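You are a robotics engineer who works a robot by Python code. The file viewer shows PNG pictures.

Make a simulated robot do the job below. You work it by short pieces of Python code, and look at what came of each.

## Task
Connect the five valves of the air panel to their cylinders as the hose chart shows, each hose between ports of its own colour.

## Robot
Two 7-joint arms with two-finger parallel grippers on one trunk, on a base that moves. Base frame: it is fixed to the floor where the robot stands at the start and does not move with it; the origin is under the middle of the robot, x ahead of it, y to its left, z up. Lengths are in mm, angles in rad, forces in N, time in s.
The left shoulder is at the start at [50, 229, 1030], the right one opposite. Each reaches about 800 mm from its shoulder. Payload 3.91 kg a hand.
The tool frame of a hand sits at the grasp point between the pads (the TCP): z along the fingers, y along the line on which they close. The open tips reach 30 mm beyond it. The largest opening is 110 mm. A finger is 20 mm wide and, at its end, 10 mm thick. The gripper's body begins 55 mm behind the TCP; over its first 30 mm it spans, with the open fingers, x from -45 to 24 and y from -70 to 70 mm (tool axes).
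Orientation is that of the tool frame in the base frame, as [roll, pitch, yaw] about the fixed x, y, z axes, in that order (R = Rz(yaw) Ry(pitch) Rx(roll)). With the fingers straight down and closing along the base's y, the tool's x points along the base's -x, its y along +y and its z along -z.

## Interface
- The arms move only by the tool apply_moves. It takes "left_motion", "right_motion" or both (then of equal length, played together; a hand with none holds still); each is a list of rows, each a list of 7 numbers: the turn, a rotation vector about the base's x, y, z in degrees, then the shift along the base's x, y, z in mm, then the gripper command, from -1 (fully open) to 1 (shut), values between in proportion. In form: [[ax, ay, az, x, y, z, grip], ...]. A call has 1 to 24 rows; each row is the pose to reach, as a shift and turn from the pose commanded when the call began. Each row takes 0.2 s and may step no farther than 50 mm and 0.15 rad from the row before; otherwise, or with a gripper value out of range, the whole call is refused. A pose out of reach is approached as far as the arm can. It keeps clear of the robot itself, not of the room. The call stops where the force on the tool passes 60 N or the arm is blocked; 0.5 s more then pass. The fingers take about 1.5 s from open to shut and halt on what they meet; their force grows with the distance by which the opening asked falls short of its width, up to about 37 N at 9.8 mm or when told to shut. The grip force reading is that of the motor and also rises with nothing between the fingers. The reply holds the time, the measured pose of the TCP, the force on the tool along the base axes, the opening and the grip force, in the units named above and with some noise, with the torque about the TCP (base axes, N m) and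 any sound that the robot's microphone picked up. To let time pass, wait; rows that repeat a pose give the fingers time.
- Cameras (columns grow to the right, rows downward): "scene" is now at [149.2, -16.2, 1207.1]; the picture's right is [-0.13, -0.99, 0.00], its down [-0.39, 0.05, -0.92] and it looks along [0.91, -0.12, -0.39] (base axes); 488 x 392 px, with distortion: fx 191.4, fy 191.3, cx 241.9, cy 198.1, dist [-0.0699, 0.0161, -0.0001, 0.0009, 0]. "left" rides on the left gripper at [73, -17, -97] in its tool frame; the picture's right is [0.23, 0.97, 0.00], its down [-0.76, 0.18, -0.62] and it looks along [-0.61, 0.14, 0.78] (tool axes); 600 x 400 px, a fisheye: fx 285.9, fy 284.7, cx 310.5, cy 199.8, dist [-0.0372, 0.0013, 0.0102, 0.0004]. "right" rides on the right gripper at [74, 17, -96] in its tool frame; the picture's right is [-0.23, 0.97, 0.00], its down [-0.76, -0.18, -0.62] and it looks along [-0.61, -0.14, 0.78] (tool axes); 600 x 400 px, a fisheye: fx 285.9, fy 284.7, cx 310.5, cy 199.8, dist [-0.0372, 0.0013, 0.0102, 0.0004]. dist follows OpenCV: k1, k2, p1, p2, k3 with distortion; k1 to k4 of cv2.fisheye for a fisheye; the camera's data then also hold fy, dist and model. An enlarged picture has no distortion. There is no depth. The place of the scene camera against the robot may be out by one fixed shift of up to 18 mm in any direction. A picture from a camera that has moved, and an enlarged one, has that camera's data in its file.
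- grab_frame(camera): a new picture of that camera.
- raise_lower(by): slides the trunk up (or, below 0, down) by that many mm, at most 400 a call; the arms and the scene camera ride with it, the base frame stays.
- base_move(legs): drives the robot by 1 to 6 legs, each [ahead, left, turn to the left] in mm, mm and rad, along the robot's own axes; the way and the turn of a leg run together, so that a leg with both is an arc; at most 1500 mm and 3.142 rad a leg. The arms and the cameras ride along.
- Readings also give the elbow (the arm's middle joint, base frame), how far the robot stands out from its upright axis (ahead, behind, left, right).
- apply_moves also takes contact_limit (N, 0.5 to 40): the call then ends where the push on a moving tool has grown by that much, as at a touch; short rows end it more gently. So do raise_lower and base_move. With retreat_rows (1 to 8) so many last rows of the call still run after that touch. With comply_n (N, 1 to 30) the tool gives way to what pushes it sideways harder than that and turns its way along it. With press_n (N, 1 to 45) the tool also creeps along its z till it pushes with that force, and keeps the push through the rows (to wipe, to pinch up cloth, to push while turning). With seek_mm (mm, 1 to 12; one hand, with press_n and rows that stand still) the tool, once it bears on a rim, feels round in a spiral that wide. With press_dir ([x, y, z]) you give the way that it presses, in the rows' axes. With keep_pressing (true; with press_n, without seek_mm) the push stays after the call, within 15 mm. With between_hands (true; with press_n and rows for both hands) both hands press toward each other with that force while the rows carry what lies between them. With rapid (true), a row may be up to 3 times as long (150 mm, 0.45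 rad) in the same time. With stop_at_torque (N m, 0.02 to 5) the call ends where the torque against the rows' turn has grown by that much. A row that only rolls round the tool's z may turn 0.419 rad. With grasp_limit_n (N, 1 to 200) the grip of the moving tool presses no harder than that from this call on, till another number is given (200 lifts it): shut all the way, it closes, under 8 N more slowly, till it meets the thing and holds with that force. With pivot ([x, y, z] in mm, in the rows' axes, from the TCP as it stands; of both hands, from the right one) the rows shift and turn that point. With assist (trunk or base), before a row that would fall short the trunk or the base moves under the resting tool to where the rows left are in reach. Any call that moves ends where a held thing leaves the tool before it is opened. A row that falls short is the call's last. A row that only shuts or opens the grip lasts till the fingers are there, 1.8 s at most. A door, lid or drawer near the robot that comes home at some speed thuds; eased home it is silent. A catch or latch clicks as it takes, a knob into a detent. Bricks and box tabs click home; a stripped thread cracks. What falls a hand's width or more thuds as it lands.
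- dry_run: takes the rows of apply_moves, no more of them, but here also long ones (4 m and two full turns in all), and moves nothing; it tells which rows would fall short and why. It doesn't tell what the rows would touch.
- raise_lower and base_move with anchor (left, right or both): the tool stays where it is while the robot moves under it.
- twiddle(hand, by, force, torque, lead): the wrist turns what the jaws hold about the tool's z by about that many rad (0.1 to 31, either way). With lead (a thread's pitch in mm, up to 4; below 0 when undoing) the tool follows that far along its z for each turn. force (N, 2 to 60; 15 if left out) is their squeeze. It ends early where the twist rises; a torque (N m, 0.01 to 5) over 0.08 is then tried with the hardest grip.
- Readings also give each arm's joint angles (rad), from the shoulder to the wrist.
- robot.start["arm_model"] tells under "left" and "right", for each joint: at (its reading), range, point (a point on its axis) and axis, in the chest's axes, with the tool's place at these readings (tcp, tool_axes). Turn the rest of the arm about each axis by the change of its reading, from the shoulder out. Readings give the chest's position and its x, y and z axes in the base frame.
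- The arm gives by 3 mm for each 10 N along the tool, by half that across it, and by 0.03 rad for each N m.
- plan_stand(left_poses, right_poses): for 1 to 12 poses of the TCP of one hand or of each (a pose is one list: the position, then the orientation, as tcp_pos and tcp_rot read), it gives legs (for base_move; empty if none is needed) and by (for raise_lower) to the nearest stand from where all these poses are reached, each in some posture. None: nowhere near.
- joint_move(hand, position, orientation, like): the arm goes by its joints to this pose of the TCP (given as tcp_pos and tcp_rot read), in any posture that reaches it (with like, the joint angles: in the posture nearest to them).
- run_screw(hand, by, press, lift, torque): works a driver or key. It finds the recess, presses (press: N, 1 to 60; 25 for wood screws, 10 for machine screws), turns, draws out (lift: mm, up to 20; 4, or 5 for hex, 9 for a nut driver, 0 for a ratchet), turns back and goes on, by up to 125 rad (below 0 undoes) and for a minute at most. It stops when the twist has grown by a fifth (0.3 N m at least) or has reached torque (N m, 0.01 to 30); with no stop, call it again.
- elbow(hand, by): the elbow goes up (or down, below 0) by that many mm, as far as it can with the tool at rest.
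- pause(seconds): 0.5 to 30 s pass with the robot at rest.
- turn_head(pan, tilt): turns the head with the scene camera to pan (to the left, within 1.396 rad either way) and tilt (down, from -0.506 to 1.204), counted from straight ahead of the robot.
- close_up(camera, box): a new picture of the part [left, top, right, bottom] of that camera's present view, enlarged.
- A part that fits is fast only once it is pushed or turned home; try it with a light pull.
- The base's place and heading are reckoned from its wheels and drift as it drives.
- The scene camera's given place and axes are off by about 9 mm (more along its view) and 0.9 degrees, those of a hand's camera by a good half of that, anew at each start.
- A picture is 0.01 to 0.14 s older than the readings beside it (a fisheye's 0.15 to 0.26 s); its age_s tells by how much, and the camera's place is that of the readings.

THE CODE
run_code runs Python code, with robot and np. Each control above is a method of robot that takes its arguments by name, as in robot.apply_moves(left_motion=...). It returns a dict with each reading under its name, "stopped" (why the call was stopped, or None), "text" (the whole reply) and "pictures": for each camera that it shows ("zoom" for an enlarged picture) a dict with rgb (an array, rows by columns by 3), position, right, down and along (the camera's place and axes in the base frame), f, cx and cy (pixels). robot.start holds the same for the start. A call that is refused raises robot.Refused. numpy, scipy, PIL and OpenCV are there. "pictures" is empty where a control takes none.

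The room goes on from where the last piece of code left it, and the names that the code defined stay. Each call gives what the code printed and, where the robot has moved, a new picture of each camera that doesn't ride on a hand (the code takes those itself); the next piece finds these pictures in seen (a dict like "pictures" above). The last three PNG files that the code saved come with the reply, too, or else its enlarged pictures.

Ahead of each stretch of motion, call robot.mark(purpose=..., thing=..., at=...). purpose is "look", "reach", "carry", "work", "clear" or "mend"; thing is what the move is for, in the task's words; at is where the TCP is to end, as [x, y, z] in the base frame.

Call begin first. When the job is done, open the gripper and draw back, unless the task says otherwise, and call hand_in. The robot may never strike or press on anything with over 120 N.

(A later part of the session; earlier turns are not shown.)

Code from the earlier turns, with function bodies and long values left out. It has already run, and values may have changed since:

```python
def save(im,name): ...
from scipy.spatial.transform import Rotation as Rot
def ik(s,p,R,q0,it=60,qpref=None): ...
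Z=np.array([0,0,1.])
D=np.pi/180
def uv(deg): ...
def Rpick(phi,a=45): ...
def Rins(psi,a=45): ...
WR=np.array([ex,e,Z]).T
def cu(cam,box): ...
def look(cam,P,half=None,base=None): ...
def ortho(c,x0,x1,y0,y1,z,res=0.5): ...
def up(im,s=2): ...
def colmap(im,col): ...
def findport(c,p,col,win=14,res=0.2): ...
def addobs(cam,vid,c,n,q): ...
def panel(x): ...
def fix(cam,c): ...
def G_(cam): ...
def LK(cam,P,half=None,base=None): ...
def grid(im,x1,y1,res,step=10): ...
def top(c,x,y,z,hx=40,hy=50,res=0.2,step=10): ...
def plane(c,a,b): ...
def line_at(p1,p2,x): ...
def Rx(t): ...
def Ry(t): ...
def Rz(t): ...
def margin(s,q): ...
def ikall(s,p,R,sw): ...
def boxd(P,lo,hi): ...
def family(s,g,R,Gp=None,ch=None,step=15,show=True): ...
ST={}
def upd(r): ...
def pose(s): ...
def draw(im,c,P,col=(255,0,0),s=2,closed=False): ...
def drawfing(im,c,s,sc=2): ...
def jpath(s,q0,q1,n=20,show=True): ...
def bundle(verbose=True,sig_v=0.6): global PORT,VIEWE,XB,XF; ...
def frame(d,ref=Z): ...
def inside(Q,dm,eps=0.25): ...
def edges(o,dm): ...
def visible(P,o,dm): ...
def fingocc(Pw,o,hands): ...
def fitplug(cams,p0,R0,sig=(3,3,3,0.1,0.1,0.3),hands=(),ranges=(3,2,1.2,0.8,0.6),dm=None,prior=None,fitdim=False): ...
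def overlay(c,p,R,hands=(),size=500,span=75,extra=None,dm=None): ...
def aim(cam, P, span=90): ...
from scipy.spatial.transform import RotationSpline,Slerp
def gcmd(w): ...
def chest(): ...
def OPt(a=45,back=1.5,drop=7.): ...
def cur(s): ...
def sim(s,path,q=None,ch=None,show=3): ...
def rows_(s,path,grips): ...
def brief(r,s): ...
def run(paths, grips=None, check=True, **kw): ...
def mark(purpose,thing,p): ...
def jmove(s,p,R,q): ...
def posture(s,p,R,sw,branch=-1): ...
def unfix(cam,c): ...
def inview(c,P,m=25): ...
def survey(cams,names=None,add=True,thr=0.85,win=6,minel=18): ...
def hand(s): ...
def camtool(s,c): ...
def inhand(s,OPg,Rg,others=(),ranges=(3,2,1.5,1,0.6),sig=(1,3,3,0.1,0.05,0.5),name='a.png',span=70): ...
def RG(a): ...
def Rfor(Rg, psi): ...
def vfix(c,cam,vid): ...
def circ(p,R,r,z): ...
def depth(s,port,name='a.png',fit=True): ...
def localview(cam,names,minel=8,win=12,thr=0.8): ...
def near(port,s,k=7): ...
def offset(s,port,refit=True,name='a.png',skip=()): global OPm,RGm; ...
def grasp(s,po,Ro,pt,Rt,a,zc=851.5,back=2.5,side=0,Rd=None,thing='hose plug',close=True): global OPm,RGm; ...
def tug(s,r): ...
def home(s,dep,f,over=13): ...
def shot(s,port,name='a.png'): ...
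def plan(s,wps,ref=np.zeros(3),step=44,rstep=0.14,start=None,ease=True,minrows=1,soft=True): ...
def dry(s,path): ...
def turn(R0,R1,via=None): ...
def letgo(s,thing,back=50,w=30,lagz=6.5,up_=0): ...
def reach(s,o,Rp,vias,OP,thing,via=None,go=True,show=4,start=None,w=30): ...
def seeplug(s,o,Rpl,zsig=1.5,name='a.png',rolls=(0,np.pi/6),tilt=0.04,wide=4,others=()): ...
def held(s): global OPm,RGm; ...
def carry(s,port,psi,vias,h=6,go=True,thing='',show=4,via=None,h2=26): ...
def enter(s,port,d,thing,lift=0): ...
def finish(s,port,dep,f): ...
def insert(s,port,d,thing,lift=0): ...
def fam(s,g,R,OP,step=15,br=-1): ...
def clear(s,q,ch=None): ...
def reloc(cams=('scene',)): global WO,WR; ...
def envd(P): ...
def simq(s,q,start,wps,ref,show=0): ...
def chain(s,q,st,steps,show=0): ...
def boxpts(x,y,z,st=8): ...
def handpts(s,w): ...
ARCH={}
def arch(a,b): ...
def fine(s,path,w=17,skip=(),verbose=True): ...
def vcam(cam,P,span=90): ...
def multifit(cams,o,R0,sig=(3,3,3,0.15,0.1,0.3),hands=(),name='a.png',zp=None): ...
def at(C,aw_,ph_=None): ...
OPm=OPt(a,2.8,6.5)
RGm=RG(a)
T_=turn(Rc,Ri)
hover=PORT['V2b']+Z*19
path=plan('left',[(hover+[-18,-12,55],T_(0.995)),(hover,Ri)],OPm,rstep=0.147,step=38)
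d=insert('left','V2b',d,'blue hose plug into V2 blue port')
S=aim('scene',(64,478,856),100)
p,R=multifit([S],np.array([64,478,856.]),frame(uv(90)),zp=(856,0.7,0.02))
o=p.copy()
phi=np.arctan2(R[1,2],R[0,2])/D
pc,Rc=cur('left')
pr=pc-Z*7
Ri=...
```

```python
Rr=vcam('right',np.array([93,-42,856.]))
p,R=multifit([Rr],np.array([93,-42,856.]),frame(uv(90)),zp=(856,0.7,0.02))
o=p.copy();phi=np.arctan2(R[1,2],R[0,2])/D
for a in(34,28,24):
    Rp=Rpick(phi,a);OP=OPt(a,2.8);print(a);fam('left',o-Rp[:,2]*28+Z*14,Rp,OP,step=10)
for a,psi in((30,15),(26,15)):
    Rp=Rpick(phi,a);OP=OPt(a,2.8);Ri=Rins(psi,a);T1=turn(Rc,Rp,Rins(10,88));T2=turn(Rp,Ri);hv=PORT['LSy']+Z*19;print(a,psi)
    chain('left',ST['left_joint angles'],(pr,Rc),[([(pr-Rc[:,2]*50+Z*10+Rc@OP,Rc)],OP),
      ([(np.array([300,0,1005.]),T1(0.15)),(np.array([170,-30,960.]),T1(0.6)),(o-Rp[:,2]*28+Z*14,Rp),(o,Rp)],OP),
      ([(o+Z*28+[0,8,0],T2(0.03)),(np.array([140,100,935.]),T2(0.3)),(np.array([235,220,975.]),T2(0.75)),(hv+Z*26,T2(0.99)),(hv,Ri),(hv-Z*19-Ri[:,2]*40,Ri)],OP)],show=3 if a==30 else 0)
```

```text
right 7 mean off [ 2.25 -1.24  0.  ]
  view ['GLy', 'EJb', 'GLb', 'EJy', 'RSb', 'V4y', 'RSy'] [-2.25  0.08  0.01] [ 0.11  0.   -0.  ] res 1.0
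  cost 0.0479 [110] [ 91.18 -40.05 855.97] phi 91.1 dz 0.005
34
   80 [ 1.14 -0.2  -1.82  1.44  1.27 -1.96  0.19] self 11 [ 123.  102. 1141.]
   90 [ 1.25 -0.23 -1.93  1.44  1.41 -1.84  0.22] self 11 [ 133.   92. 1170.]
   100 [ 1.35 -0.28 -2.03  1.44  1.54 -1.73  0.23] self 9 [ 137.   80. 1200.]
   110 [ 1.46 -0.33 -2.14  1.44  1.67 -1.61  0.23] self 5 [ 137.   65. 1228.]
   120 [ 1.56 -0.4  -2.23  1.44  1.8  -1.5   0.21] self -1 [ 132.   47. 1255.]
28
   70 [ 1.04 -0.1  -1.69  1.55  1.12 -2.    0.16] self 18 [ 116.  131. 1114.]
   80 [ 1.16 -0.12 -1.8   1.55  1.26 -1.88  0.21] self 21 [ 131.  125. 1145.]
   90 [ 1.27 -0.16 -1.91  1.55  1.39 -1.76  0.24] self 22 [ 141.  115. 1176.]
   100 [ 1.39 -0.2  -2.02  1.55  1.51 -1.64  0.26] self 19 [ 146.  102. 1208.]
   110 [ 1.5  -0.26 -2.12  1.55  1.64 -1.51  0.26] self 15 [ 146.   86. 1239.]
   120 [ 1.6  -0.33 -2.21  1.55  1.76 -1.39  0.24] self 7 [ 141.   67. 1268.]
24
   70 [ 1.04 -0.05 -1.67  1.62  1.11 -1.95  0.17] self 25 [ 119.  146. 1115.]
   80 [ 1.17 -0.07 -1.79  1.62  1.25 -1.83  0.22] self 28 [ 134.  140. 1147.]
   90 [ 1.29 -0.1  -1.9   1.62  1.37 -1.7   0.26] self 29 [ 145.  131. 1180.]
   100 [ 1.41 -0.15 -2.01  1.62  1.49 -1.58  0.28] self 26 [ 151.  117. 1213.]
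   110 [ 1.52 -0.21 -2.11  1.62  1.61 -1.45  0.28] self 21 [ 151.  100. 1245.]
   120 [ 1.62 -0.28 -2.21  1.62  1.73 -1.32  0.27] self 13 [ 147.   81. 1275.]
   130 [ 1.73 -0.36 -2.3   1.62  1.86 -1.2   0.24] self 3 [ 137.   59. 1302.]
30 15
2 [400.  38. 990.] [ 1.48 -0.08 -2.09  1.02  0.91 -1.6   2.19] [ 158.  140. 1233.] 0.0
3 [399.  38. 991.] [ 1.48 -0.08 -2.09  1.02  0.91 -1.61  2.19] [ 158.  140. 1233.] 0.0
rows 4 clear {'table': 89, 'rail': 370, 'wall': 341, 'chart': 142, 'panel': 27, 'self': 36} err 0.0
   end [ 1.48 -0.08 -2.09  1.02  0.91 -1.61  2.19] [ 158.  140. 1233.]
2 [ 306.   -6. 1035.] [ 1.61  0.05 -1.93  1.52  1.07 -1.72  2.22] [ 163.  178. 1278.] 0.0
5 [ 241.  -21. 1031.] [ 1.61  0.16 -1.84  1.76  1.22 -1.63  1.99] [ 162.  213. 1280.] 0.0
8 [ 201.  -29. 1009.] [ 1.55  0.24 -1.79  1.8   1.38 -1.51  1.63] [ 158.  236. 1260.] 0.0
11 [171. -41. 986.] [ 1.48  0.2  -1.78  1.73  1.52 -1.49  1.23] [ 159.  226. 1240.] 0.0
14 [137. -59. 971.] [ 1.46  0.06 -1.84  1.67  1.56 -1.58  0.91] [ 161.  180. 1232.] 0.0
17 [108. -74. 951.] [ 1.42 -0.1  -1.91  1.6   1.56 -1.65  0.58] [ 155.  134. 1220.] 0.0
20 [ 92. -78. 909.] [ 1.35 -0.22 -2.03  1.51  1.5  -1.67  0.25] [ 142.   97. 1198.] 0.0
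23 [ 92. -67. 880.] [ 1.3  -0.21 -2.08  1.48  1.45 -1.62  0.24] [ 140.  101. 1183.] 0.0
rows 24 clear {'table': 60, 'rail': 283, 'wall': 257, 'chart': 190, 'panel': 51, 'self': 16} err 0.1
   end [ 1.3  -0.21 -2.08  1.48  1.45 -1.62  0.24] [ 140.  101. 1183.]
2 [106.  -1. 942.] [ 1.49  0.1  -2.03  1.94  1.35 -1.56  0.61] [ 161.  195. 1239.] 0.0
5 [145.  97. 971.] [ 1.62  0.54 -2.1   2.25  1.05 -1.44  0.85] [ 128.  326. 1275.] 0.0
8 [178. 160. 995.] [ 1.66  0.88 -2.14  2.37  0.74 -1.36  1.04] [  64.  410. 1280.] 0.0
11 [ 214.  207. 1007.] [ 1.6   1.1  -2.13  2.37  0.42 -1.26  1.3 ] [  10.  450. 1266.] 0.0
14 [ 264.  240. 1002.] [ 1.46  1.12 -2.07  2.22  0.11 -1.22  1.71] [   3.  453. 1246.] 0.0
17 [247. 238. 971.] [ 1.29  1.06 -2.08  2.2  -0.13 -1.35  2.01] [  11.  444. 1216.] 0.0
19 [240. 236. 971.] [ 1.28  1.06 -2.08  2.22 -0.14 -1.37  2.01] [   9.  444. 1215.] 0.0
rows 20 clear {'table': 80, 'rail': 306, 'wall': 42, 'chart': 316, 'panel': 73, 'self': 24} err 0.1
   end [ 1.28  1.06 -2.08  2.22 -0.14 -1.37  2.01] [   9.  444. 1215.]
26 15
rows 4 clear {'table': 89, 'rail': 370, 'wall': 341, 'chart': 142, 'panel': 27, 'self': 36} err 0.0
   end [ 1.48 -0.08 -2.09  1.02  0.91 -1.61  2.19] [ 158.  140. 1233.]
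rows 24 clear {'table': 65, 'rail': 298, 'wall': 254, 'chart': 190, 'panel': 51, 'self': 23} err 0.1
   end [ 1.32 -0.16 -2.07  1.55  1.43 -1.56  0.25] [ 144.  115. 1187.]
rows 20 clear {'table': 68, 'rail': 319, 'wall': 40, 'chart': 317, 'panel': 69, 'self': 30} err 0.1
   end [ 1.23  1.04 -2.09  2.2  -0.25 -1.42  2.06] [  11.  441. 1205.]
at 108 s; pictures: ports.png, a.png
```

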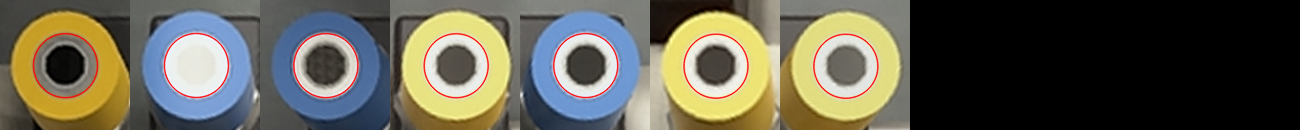

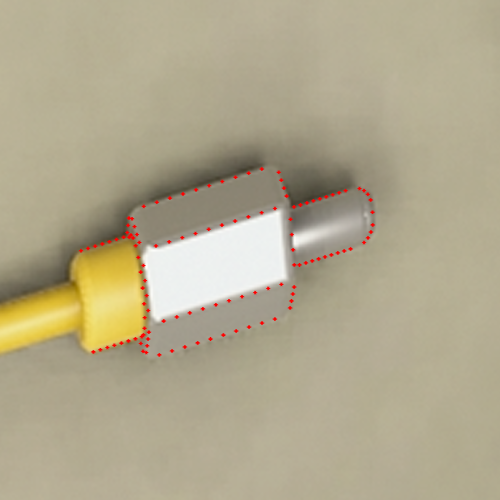

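```python
a=30;Rp=Rpick(phi,a);OP=OPt(a,2.8)
r=letgo('left','blue hose plug in V2 blue port',back=50,lagz=7,w=26,up_=10)
r=reach('left',o,Rp,[((300,0,1005),0.15),((170,-30,960),0.6)],OP,'yellow hose plug for LEFT SLIDE',via=Rins(10,88),show=0)
po,Ro,pt,Rt=seeplug('left',o,frame(uv(phi)),zsig=2)
save(up(aim('scene',(360,150,1030),420)['rgb']),'b.png')
```

```text
left t 109.5 tcp [397.4  39.  994. ] F [-0.7  0.2  0.3] w 26.1 gf 0.1 q [ 1.48 -0.05 -2.07  1.05  0.89 -1.61  2.2 ] el [ 160.  146. 1235.] ch [-199.2  -47.9 1271.9] stop None
  >> left joints allow a turn about the tool's z of: [5.236, -0.873]
   err [-1.9  1.3  3.2] [-0.22 -0.06 -0.24]
rows 23 clear {'table': 98, 'rail': 281, 'wall': 256, 'chart': 190, 'panel': 51, 'self': 17} err 0.1
DRY every row is in reach
left t 114.3 tcp [ 90.8 -79.7 916.1] F [0.8 0.4 0.3] w 29.8 gf 0.0 q [ 1.35 -0.21 -2.    1.52  1.5  -1.68  0.25] el [ 143.   97. 1202.] ch [-199.7  -47.2 1272.5] stop None
  >> left joints allow a turn about the tool's z of: [3.142, -2.793]
   err [-1.1  0.8 -2.1] [-0.21  0.17  0.06]
  cost 0.019 [119] [ 89.16 -40.01 856.96] phi 90.4 dz -0.003 roll -2
at 114 s; pictures: scene, a.png, b.png
```

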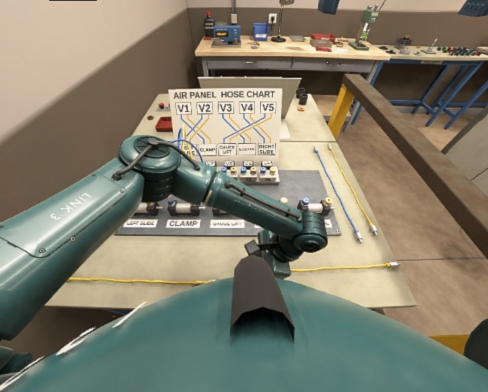

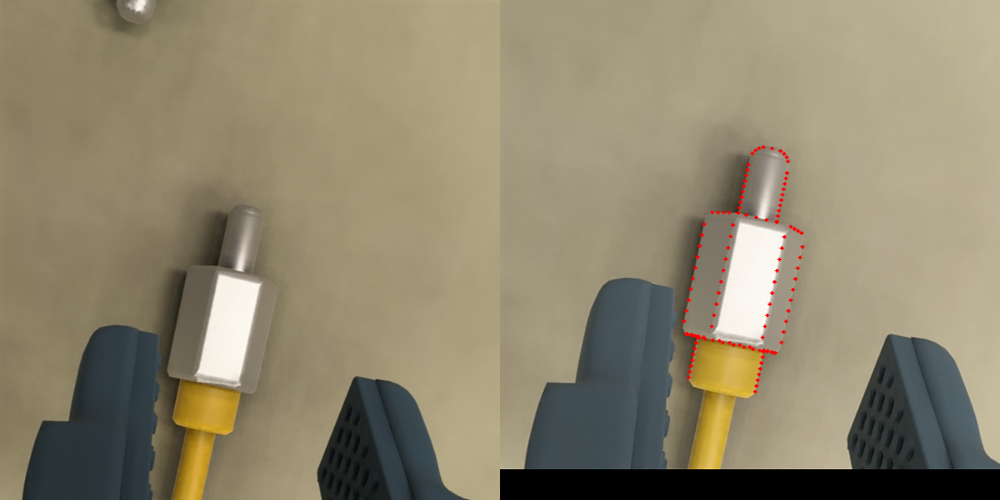

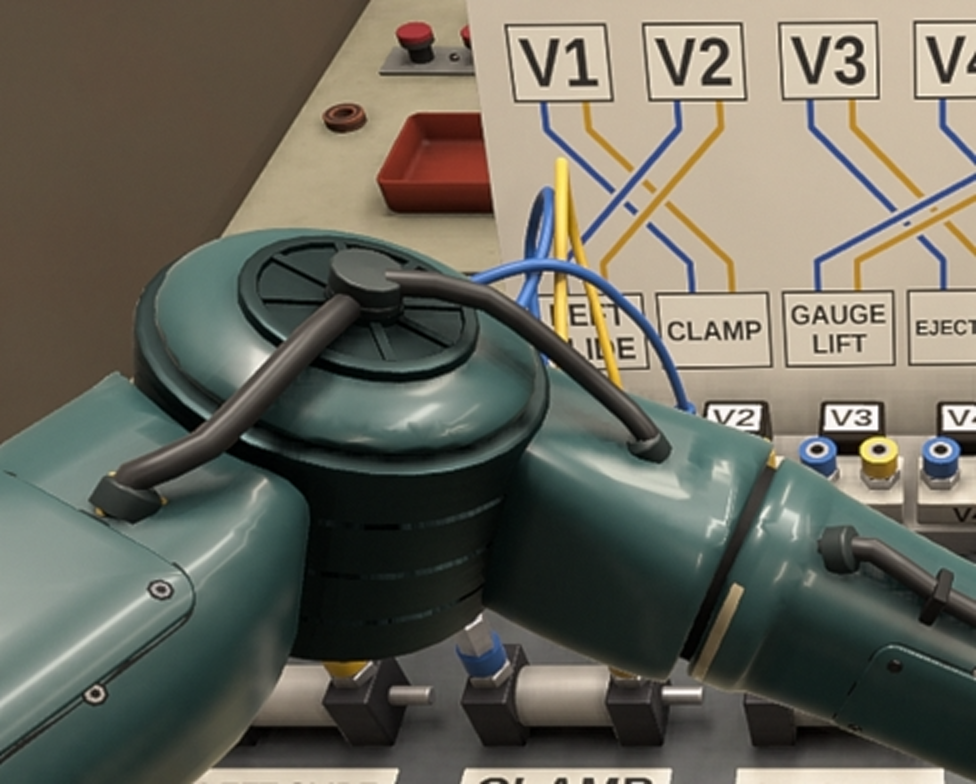

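```python
def grasp(s,po,Ro,pt,Rt,a,zc=849.8,back=2.8,side=0,thing='hose plug',aw=None):
    global OPm,RGm
    ph=np.arctan2(Ro[1,2],Ro[0,2])/D;aw=a if aw is None else aw;Rd=Rpick(ph,aw)
    C=po-uv(ph)*(20*np.cos(a*D)+back)+uv(ph+90)*side;C[2]=zc;pd=C-Rd@[-10,0,30]
    pc,Rc=cur(s);pg=pc+(pd-pt);Rg=Rd@Rt.T@Rc;print('shift',pd-pt,'turn',Rot.from_matrix(Rd@Rt.T).as_rotvec()/D)
    mark('reach',thing,pg);sl=Slerp([0,1],Rot.from_matrix([Rc,Rg]));dl=pg-pc;lat=(dl@Rg[:,1])*Rg[:,1]
    path=[(pc+(dl-lat)*t+lat*u,sl(u).as_matrix()) for t,u in((0.25,0.6),(0.55,1),(0.8,1),(0.94,1),(1,1))]
    r=run({s:path})
    if r['stopped']:return r
    f=(np.array(r[s+'_wrist_force'])@WR)[2];up_=max(0,f-2)*0.5
    r=run({s:[(pg+Z*up_,Rg)]*3},{s:1.},check=False)
    OPm=OPt(a,back,7);RGm=RG(a);held(s);RGm=RG(a);return r
def carry(s,port,psi,vias,h=6,go=True,thing='',show=4,via=None,h2=26,lean=(0,0),first=(0,0,28)):
    pc,Rc=cur(s);Ri=Rfor(RGm,psi);T_=turn(Rc,Ri,via);o1=pc+Rc@OPm;hover=PORT[port]+Z*(13+h)
    wps=[(o1+first,T_(0.03))]+[(np.array(p,float),T_(t) if np.ndim(t)==0 else t) for p,t in vias]+[(hover+[lean[0],lean[1],h2],T_(0.99)),(hover,Ri)]
    path=plan(s,wps,OPm,rstep=0.147);sim(s,path,show=show);fine(s,path+[(path[-1][0]-Z*(13+h),Ri)],17,skip=(port,))
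    if go:mark('carry',thing,path[-1][0]);return run({s:path})
    dry(s,path)
r=grasp('left',po,Ro,pt,Rt,a,thing='yellow hose plug for LEFT SLIDE')
vias=[((92,120,925),0.2),((135,235,965),0.5),((245,252,975),0.85)]
carry('left','LSy',8,vias,go=False,show=2,first=(0,10,25))
```

```text
shift [ -1.98  13.06 -37.42] turn [ 0.28 -0.22 -0.66]
left t 115.6 tcp [ 88.5 -66.1 881.7] F [0.5 0.1 1.2] w 29.7 gf 0.0 q [ 1.29 -0.19 -2.07  1.49  1.43 -1.63  0.24] el [ 140.  101. 1179.] ch [-199.7  -47.3 1272.5] stop None
  >> left joints allow a turn about the tool's z of: [3.142, -2.793]
   err [-1.4  1.4  0.9] [-0.14 -0.15  0.05]
left t 116.8 tcp [ 88.5 -66.  881.7] F [0.5 0.1 0.7] w 16.8 gf 37.1 q [ 1.29 -0.19 -2.07  1.49  1.43 -1.63  0.24] el [ 140.  101. 1179.] ch [-199.7  -47.3 1272.5] stop None
  >> left joints allow a turn about the tool's z of: [3.142, -2.793]
   err [-1.5  1.5  0.9] [-0.14 -0.15  0.05]
  held [10.95 -0.05 33.52] [0.87 0.01 0.5 ] cost 0.031 axis over corner 7.4
1 [ 90. -22. 925.] [ 1.42 -0.   -2.02  1.81  1.39 -1.61  0.45] [ 155.  162. 1216.] 0.0
3 [ 91.  60. 944.] [ 1.51  0.3  -2.08  2.14  1.25 -1.54  0.61] [ 151.  256. 1245.] 0.0
5 [ 94. 135. 966.] [ 1.61  0.65 -2.17  2.39  1.03 -1.47  0.72] [ 108.  356. 1271.] 0.1
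7 [111. 197. 988.] [ 1.71  1.04 -2.25  2.51  0.8  -1.36  0.7 ] [  20.  442. 1284.] 0.0
9 [133. 227. 999.] [ 1.75  1.28 -2.28  2.51  0.64 -1.22  0.76] [ -45.  474. 1278.] 1.8
11 [ 166.  239. 1004.] [ 1.7   1.35 -2.25  2.47  0.45 -1.11  0.97] [ -67.  481. 1270.] 0.0
13 [ 207.  247. 1006.] [ 1.62  1.32 -2.21  2.38  0.24 -1.04  1.3 ] [ -57.  478. 1265.] 0.0
15 [ 255.  248. 1002.] [ 1.51  1.21 -2.15  2.24  0.04 -1.05  1.68] [ -25.  466. 1255.] 0.0
17 [273. 248. 977.] [ 1.38  1.12 -2.11  2.13 -0.14 -1.11  1.95] [  -2.  453. 1234.] 0.0
19 [273. 248. 970.] [ 1.36  1.1  -2.12  2.11 -0.16 -1.11  1.97] [   0.  451. 1230.] 0.0
rows 20 clear {'table': 80, 'rail': 307, 'wall': 15, 'chart': 320, 'panel': 75, 'self': 25} err 2.1
   fine {}
DRY left hand would fall short: row 9, 10 (row 9: joint 4 at its end (1 is at the shoulder); short by 23.0 mm and 0.14 rad; another posture of the arm reaches the last pose; with assist the robot looks for a place from which the rows are in reach)
at 117 s; pictures: scene, a.png
```

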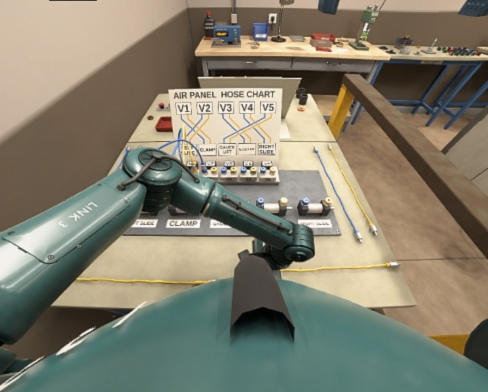

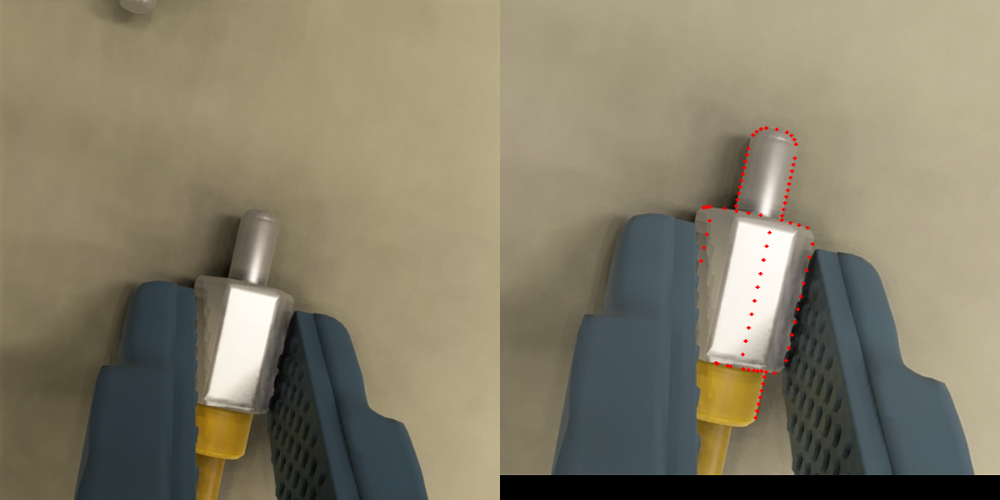

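```python
vias=[((105,110,910),0.15),((175,215,940),0.42),((250,246,972),0.82)]
carry('left','LSy',14,vias,go=False,show=2,first=(0,10,25))
```

```text
1 [ 92. -21. 920.] [ 1.41 -0.01 -2.03  1.79  1.4  -1.62  0.43] [ 155.  160. 1213.] 0.0
3 [100.  61. 932.] [ 1.49  0.27 -2.1   2.07  1.27 -1.54  0.53] [ 152.  249. 1239.] 0.0
5 [120. 132. 949.] [ 1.59  0.59 -2.17  2.25  1.07 -1.45  0.62] [ 117.  341. 1266.] 0.0
7 [156. 186. 965.] [ 1.66  0.88 -2.2   2.3   0.89 -1.33  0.64] [  60.  411. 1279.] 0.0
9 [182. 210. 979.] [ 1.66  1.05 -2.18  2.32  0.74 -1.24  0.77] [  20.  442. 1277.] 0.0
11 [200. 225. 992.] [ 1.63  1.16 -2.15  2.34  0.56 -1.18  0.98] [  -9.  459. 1270.] 0.0
13 [ 218.  235. 1001.] [ 1.56  1.21 -2.11  2.33  0.36 -1.16  1.24] [ -23.  465. 1261.] 0.0
15 [ 243.  242. 1001.] [ 1.47  1.18 -2.07  2.28  0.16 -1.17  1.56] [ -17.  462. 1249.] 0.0
17 [274. 245. 996.] [ 1.36  1.1  -2.01  2.17 -0.01 -1.24  1.87] [   2.  450. 1232.] 0.0
19 [274. 245. 971.] [ 1.29  1.06 -2.03  2.11 -0.1  -1.25  1.97] [   9.  443. 1218.] 0.1
20 [274. 245. 970.] [ 1.29  1.06 -2.03  2.11 -0.1  -1.25  1.97] [  10.  443. 1217.] 0.0
rows 21 clear {'table': 80, 'rail': 306, 'wall': 31, 'chart': 314, 'panel': 71, 'self': 25} err 0.1
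   fine {}
DRY every row is in reach
at 117 s; pictures: scene
```

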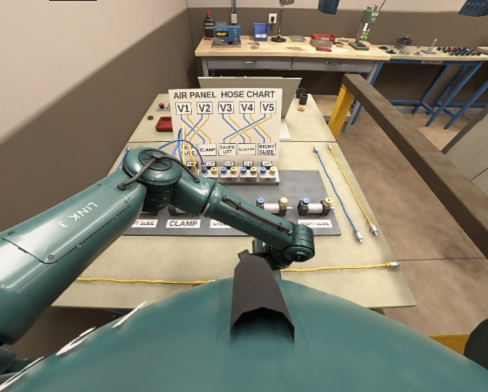

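```python
r=carry('left','LSy',14,vias,show=0,first=(0,10,25),thing='yellow hose plug to LEFT SLIDE yellow port',h=7)
save(up(aim('scene',(250,130,950),600)['rgb']),'b.png')
d=offset('left','LSy')
```

```text
rows 21 clear {'table': 81, 'rail': 306, 'wall': 31, 'chart': 314, 'panel': 72, 'self': 25} err 0.1
   fine {}
left t 121.3 tcp [272.  246.1 970.8] F [-0.3  0.1  0. ] w 16.8 gf 37.5 q [ 1.24  1.08 -1.97  2.12 -0.12 -1.24  1.94] el [   5.  446. 1211.] ch [-198.2  -47.3 1273.3] stop None
  >> left joints allow a turn about the tool's z of: [5.236, -1.222]
   err [-1.6  0.8 -0.1] [ 0.02 -0.16 -0.41]
left 1 mean off [-0.75  0.18  0.  ]
  view ['LSy'] [ 0.19 -0.39  0.12] [-0.   -0.   -0.01] res 0.0
  in hand [11.07 -0.02 33.38] [0.87 0.01 0.49] cost 0.032
  tip - port [-0.42  0.27  7.92] dir [-0.02  0.01 -1.  ]
at 121 s; pictures: scene, b.png, ports.png, a.png
```

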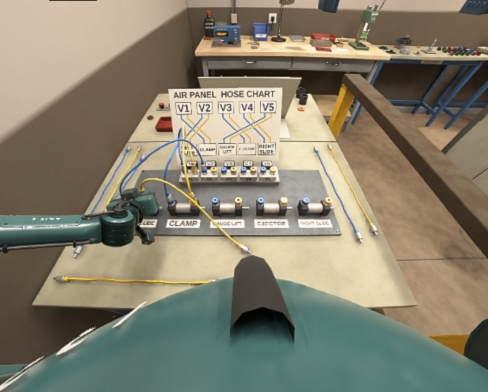

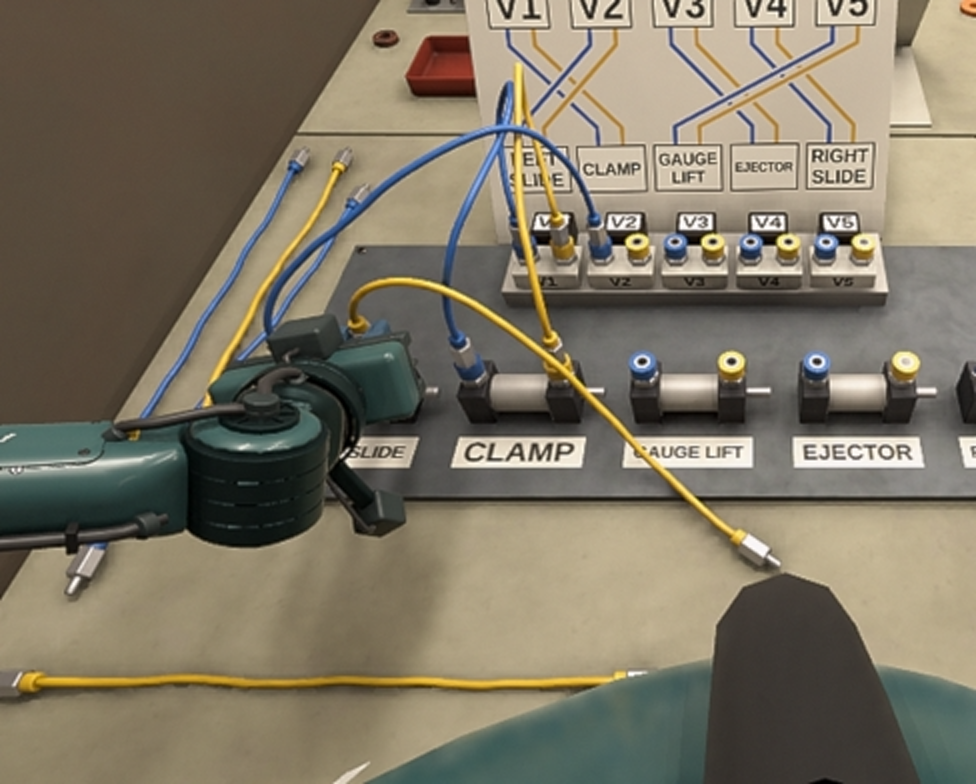

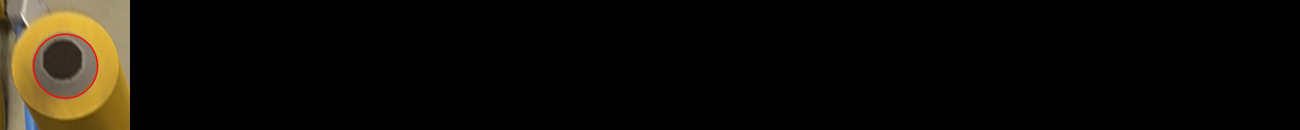

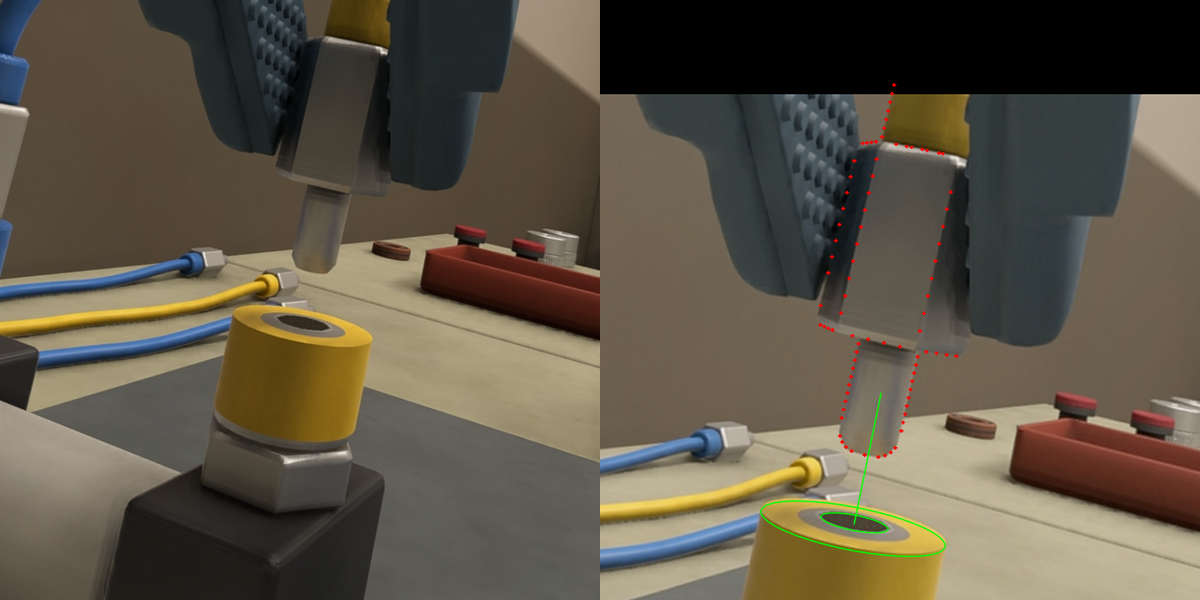

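```python
d=insert('left','LSy',d,'yellow hose plug into LEFT SLIDE yellow port')
cs=[vcam('scene',np.array([160,-60,856.])),vcam('right',np.array([160,-60,856.]))];save(np.hstack([top(c,165,-55,856,hx=50,hy=50) for c in cs]),'b.png')
```

```text
left t 122.6 tcp [273.1 245.2 959.4] F [-3.1  0.3  5.2] w 16.8 gf 37.3 q [ 1.21  1.06 -1.97  2.09 -0.14 -1.24  1.96] el [   6.  442. 1207.] ch [-199.8  -46.3 1272.6] stop None
  >> left joints allow a turn about the tool's z of: [5.236, -2.793]
   err [-0.9  0.2  2. ] [ 0.21 -0.29 -0.32]
entered 3.4 F [-3.1  0.3  5.2]
left t 124.4 tcp [272.9 245.1 949.2] F [-9.1  1.7 27.2] w 16.8 gf 36.6 q [ 1.19  1.03 -2.    2.05 -0.2  -1.26  2.02] el [  12.  436. 1200.] ch [-202.2  -48.8 1271.2] stop None
  >> left joints allow a turn about the tool's z of: [5.411, -2.793]
  >> heard: snap
   err [-1.1  0.1 12.8] [ 0.42 -2.19  0.02]
left t 125.2 tcp [273.5 245.3 951.4] F [ -0.5   1.5 -10.2] w 16.7 gf 36.7 q [ 1.22  1.05 -1.98  2.08 -0.13 -1.24  1.98] el [  11.  441. 1202.] ch [-198.3  -47.4 1269. ] stop None
  >> left joints allow a turn about the tool's z of: [5.236, -2.793]
   err [-0.5  0.3 -4.8] [-0.1   0.46 -0.23]
SEATED LSy
scene 9 mean off [-0.01  0.06  0.  ]
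  view ['GLy', 'EJb', 'GLb', 'EJy', 'RSb', 'V4b', 'V4y', 'V3y', 'V5b'] [ 0.29 -0.17  0.25] [-0.    0.03  0.02] res 0.3
right 9 mean off [1.56 2.64 0.  ]
  view ['GLy', 'EJb', 'GLb', 'EJy', 'RSb', 'V4b', 'V4y', 'V3y', 'V5b'] [-0.66 -1.51 -0.98] [-0.07  0.03 -0.05] res 0.5
at 125 s; pictures: scene, a.png, ports.png, b.png
```

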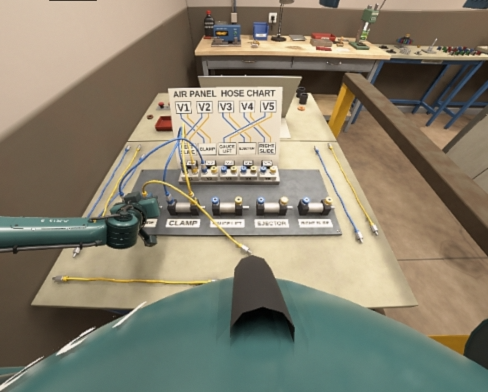

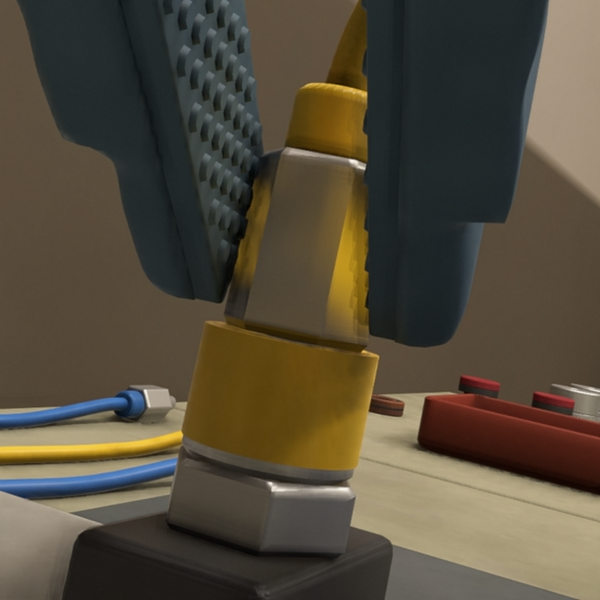

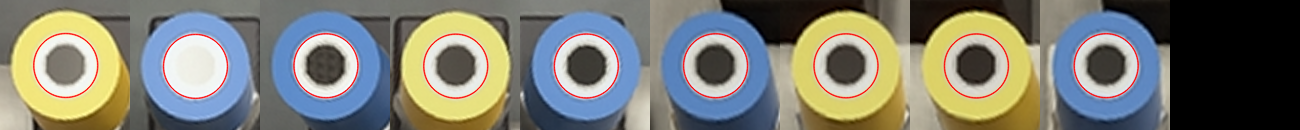

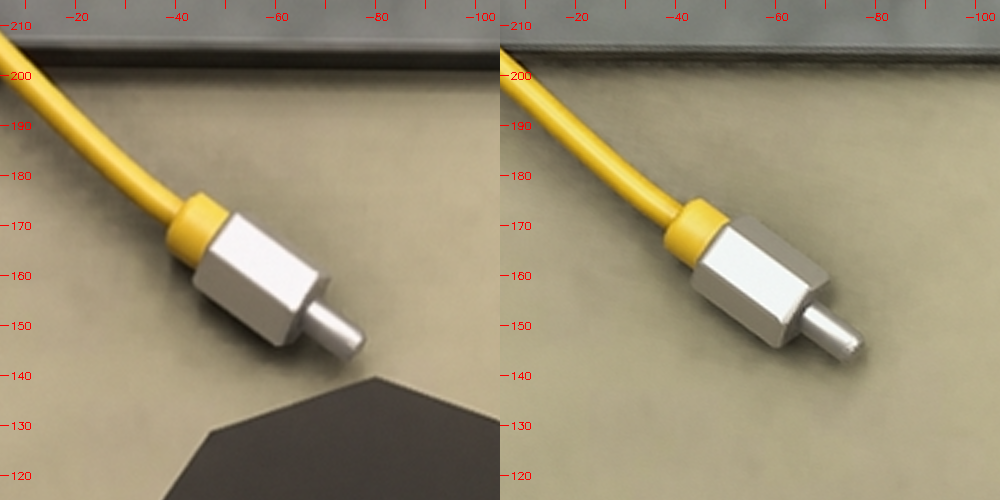

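```python
p,R=multifit(cs,np.array([152,-65,856.]),frame(uv(-125)+[0,0,-0.15]))
o=p.copy();phi=np.arctan2(R[1,2],R[0,2])/D;Rpl=R.copy();tl=np.arcsin(-R[2,2])/D
for aw in(28,34):fine('left',[(o-Rpick(phi,aw)@OPt(aw),Rpick(phi,aw))],28)
aw=30;Rp=Rpick(phi,aw);OP=OPt(aw+tl*0.6,2.8)
pc,Rc=cur('left');st=(pc-Z*6-Rc[:,2]*40,Rc);q0=ik('left',st[0]-chest(),Rc,ST['left_joint angles'])[0];print(clear('left',q0))
T_=turn(Rc,Rp);wps=[(np.array([190,140,980.]),T_(0.3)),(np.array([150,5,945.]),T_(0.8)),(o-Rp[:,2]*28+Z*14,Rp)]
path=plan('left',wps,OP,start=st,rstep=0.147);sim('left',path,q=q0,show=3);fine('left',path,28);
```

```text
cost 0.0762 [114, 111] [151.93 -64.69 852.66] phi -129.0 dz -0.192
   fine {}
   fine {'body-port': (20, 'GLy', 0), 'body-block': (22, '', 0)}
({'table': np.float64(80.88416730774804), 'rail': np.float64(653.8605699213971), 'wall': np.float64(48.119102809154015), 'chart': np.float64(344.2336511327404), 'panel': np.float64(94.30150002634001), 'self': np.float64(120.78260364870033)}, array([  -2.85,  448.88, 1206.35]))
2 [ 189.  165. 1009.] [ 1.3   0.96 -1.82  2.43  0.4  -1.58  1.99] [  37.  425. 1212.] 0.0
5 [ 167.   99. 1012.] [ 1.3   0.79 -1.61  2.33  0.92 -1.59  2.11] [  76.  387. 1206.] 0.0
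8 [158.  43. 992.] [ 1.22  0.68 -1.5   2.12  1.24 -1.46  2.13] [  91.  360. 1182.] 0.0
11 [170. -18. 939.] [ 1.06  0.52 -1.44  1.75  1.5  -1.3   2.  ] [  96.  319. 1136.] 0.0
14 [177. -34. 917.] [ 1.01  0.47 -1.43  1.61  1.56 -1.26  1.93] [  96.  303. 1120.] 0.0
rows 15 clear {'table': 97, 'rail': 432, 'wall': 51, 'chart': 282, 'panel': 37, 'self': 76} err 0.1
   fine {}
at 125 s; pictures: a.png
```

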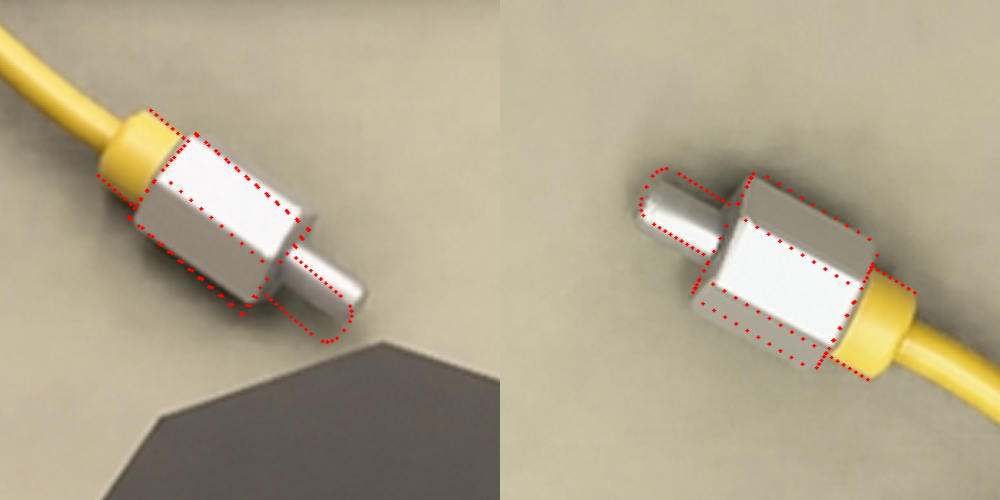

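```python
o=np.array([152.5,-65,856.]);phi=-126.5;Rp=Rpick(phi,aw)
r=letgo('left','yellow hose plug in LEFT SLIDE yellow port',back=40,lagz=5.5,w=30)
r=reach('left',o,Rp,[((190,140,980),0.3),((150,5,945),0.8)],OP,'yellow hose free plug for V2',show=0)
po,Ro,pt,Rt=seeplug('left',o,frame(uv(phi)+[0,0,-0.12]),zsig=1.5,tilt=0.12)
```

```text
left t 126.6 tcp [239.3 239.7 971.9] F [ 0.5 -0.4 -1. ] w 29.9 gf 0.0 q [ 1.19  1.11 -1.98  2.21 -0.17 -1.32  1.97] el [  -4.  450. 1208.] ch [-199.6  -47.8 1275.4] stop None
  >> left joints allow a turn about the tool's z of: [5.236, -1.222]
   err [-1.1  3.   1.2] [-0.14  0.03 -0.2 ]
rows 15 clear {'table': 100, 'rail': 433, 'wall': 52, 'chart': 284, 'panel': 40, 'self': 77} err 0.0
DRY every row is in reach
left t 130.1 tcp [176.6 -30.8 921.5] F [ 0.6 -0.2 -0.5] w 29.9 gf 0.1 q [ 0.99  0.49 -1.41  1.65  1.53 -1.25  1.98] el [  92.  308. 1121.] ch [-200.1  -48.3 1273.1] stop None
  >> left joints allow a turn about the tool's z of: [4.887, -1.047]
   err [0.4 2.1 1. ] [-0.02 -0.27  0.03]
  cost 0.0355 [123] [151.   -65.9  856.95] phi -126.5 dz -0.003 roll -3
at 130 s; pictures: scene, a.png
```

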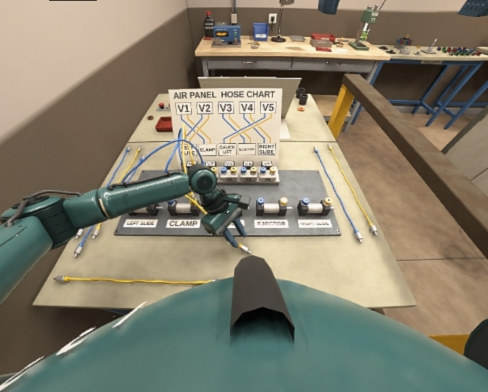

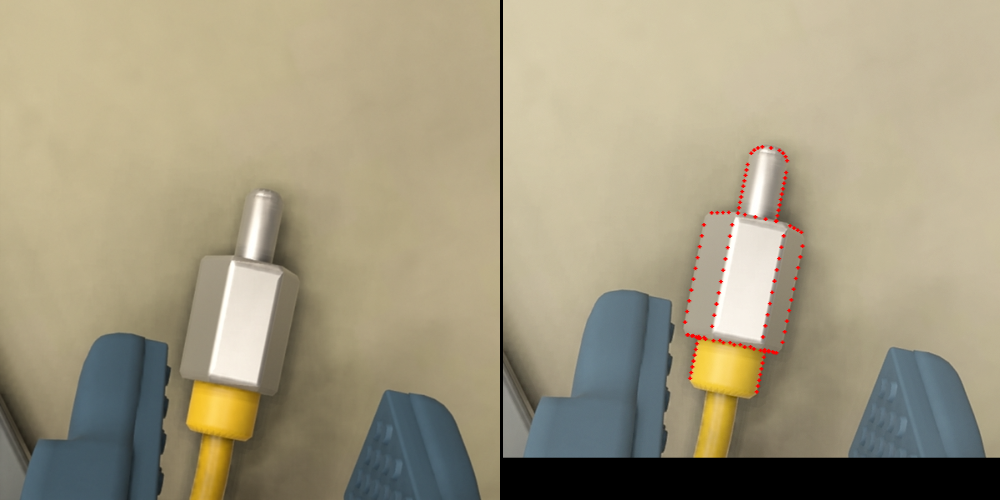

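```python
a=35
r=grasp('left',po,Ro,pt,Rt,a,thing='yellow hose free plug for V2')
vias=[((190,-40,970),0.5),((315,5,1040),0.95)]
carry('left','V2y',50,vias,go=False,show=3,h2=62,lean=(-15,-14),first=(-2,4,30))
```

```text
shift [ -7.14 -11.71 -41.91] turn [-4.15  3.32 -0.  ]
left t 131.4 tcp [168.7 -44.8 880.8] F [1.7 2.3 1. ] w 30.0 gf 0.4 q [ 0.92  0.44 -1.43  1.51  1.59 -1.17  1.84] el [  83.  295. 1101.] ch [-200.2  -48.2 1272.9] stop None
  >> left joints allow a turn about the tool's z of: [4.712, -1.047]
   err [-0.4 -0.1  2.3] [ 0.18 -0.17  0.08]
left t 132.6 tcp [169.8 -45.2 881.3] F [1.2 0.4 2.7] w 16.9 gf 36.8 q [ 0.91  0.45 -1.43  1.52  1.58 -1.17  1.85] el [  86.  295. 1101.] ch [-200.2  -48.2 1272.8] stop None
  >> left joints allow a turn about the tool's z of: [4.712, -1.047]
   err [ 0.8 -0.5  2.8] [ 0.   -0.22  0.23]
  held [ 9.48 -0.07 35.11] [0.82 0.   0.58] cost 0.031 axis over corner 7.0
2 [169. -39. 954.] [ 1.14  0.44 -1.5   1.77  1.4  -1.35  2.22] [ 113.  293. 1152.] 0.0
5 [ 189.  -38. 1001.] [ 1.34  0.27 -1.6   1.81  1.25 -1.62  2.45] [ 146.  245. 1204.] 0.0
8 [ 237.  -26. 1052.] [ 1.52  0.11 -1.71  1.69  1.16 -1.86  2.45] [ 160.  195. 1256.] 0.0
11 [ 328.   -4. 1067.] [ 1.6  -0.01 -1.89  1.4   0.98 -1.85  2.27] [ 160.  160. 1276.] 0.0
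14 [ 421.   28. 1002.] [ 1.45 -0.11 -2.01  0.89  0.86 -1.56  2.07] [ 153.  130. 1228.] 0.0
17 [424.  33. 972.] [ 1.38 -0.13 -2.04  0.8   0.83 -1.5   2.07] [ 148.  122. 1207.] 0.0
rows 18 clear {'table': 80, 'rail': 347, 'wall': 195, 'chart': 136, 'panel': 29, 'self': 28} err 0.1
   fine {'fing-port': (9, 'V3b', 18), 'fing-block': (16, '', 18), 'fing-hose': (19, 'V2b', 16)}
DRY every row is in reach
at 133 s; pictures: scene, a.png
```

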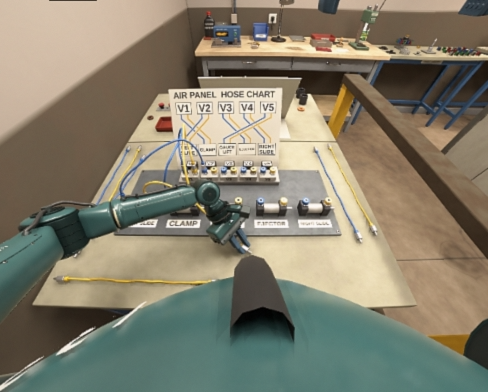

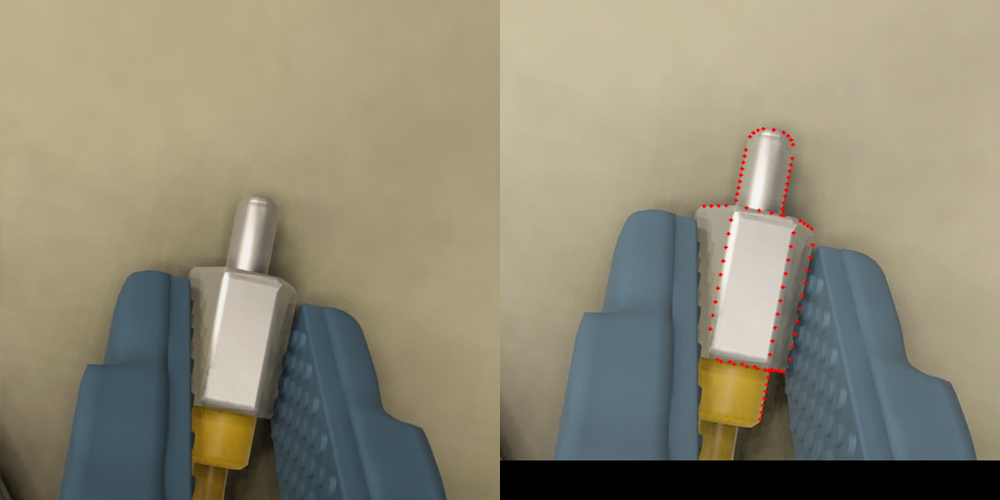

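```python
r=carry('left','V2y',50,vias,show=0,h2=62,lean=(-15,-14),first=(-2,4,30),thing='yellow hose plug to V2 yellow port',h=7)
save(up(aim('left',(380,200,1030),400)['rgb'][::-1,::-1]),'b.png')
d=offset('left','V2y')
```

```text
rows 18 clear {'table': 80, 'rail': 348, 'wall': 195, 'chart': 137, 'panel': 29, 'self': 28} err 0.1
   fine {'fing-port': (9, 'V3b', 18), 'fing-block': (16, '', 18), 'fing-hose': (19, 'V2b', 16)}
left t 136.5 tcp [424.3  34.7 973.3] F [-0.1  0.6  0.2] w 16.9 gf 36.6 q [ 1.44 -0.14 -2.15  0.84  0.93 -1.48  2.11] el [ 155.  122. 1218.] ch [-198.9  -47.  1272.1] stop None
  >> left joints allow a turn about the tool's z of: [5.061, -1.047]
   err [0.4 2.  0.6] [ 0.32 -0.07 -0.23]
left 3 mean off [-5.26 -5.62  0.  ]
  view ['V2y', 'V3b', 'V3y'] [0.59 0.05 2.93] [-0.02 -0.02  0.01] res 0.3
  in hand [ 9.88 -0.09 35.09] [ 0.84 -0.    0.54] cost 0.048
  tip - port [ 0.12  0.27 10.18] dir [-0.02 -0.02 -1.  ]
at 137 s; pictures: scene, b.png, ports.png, a.png
```

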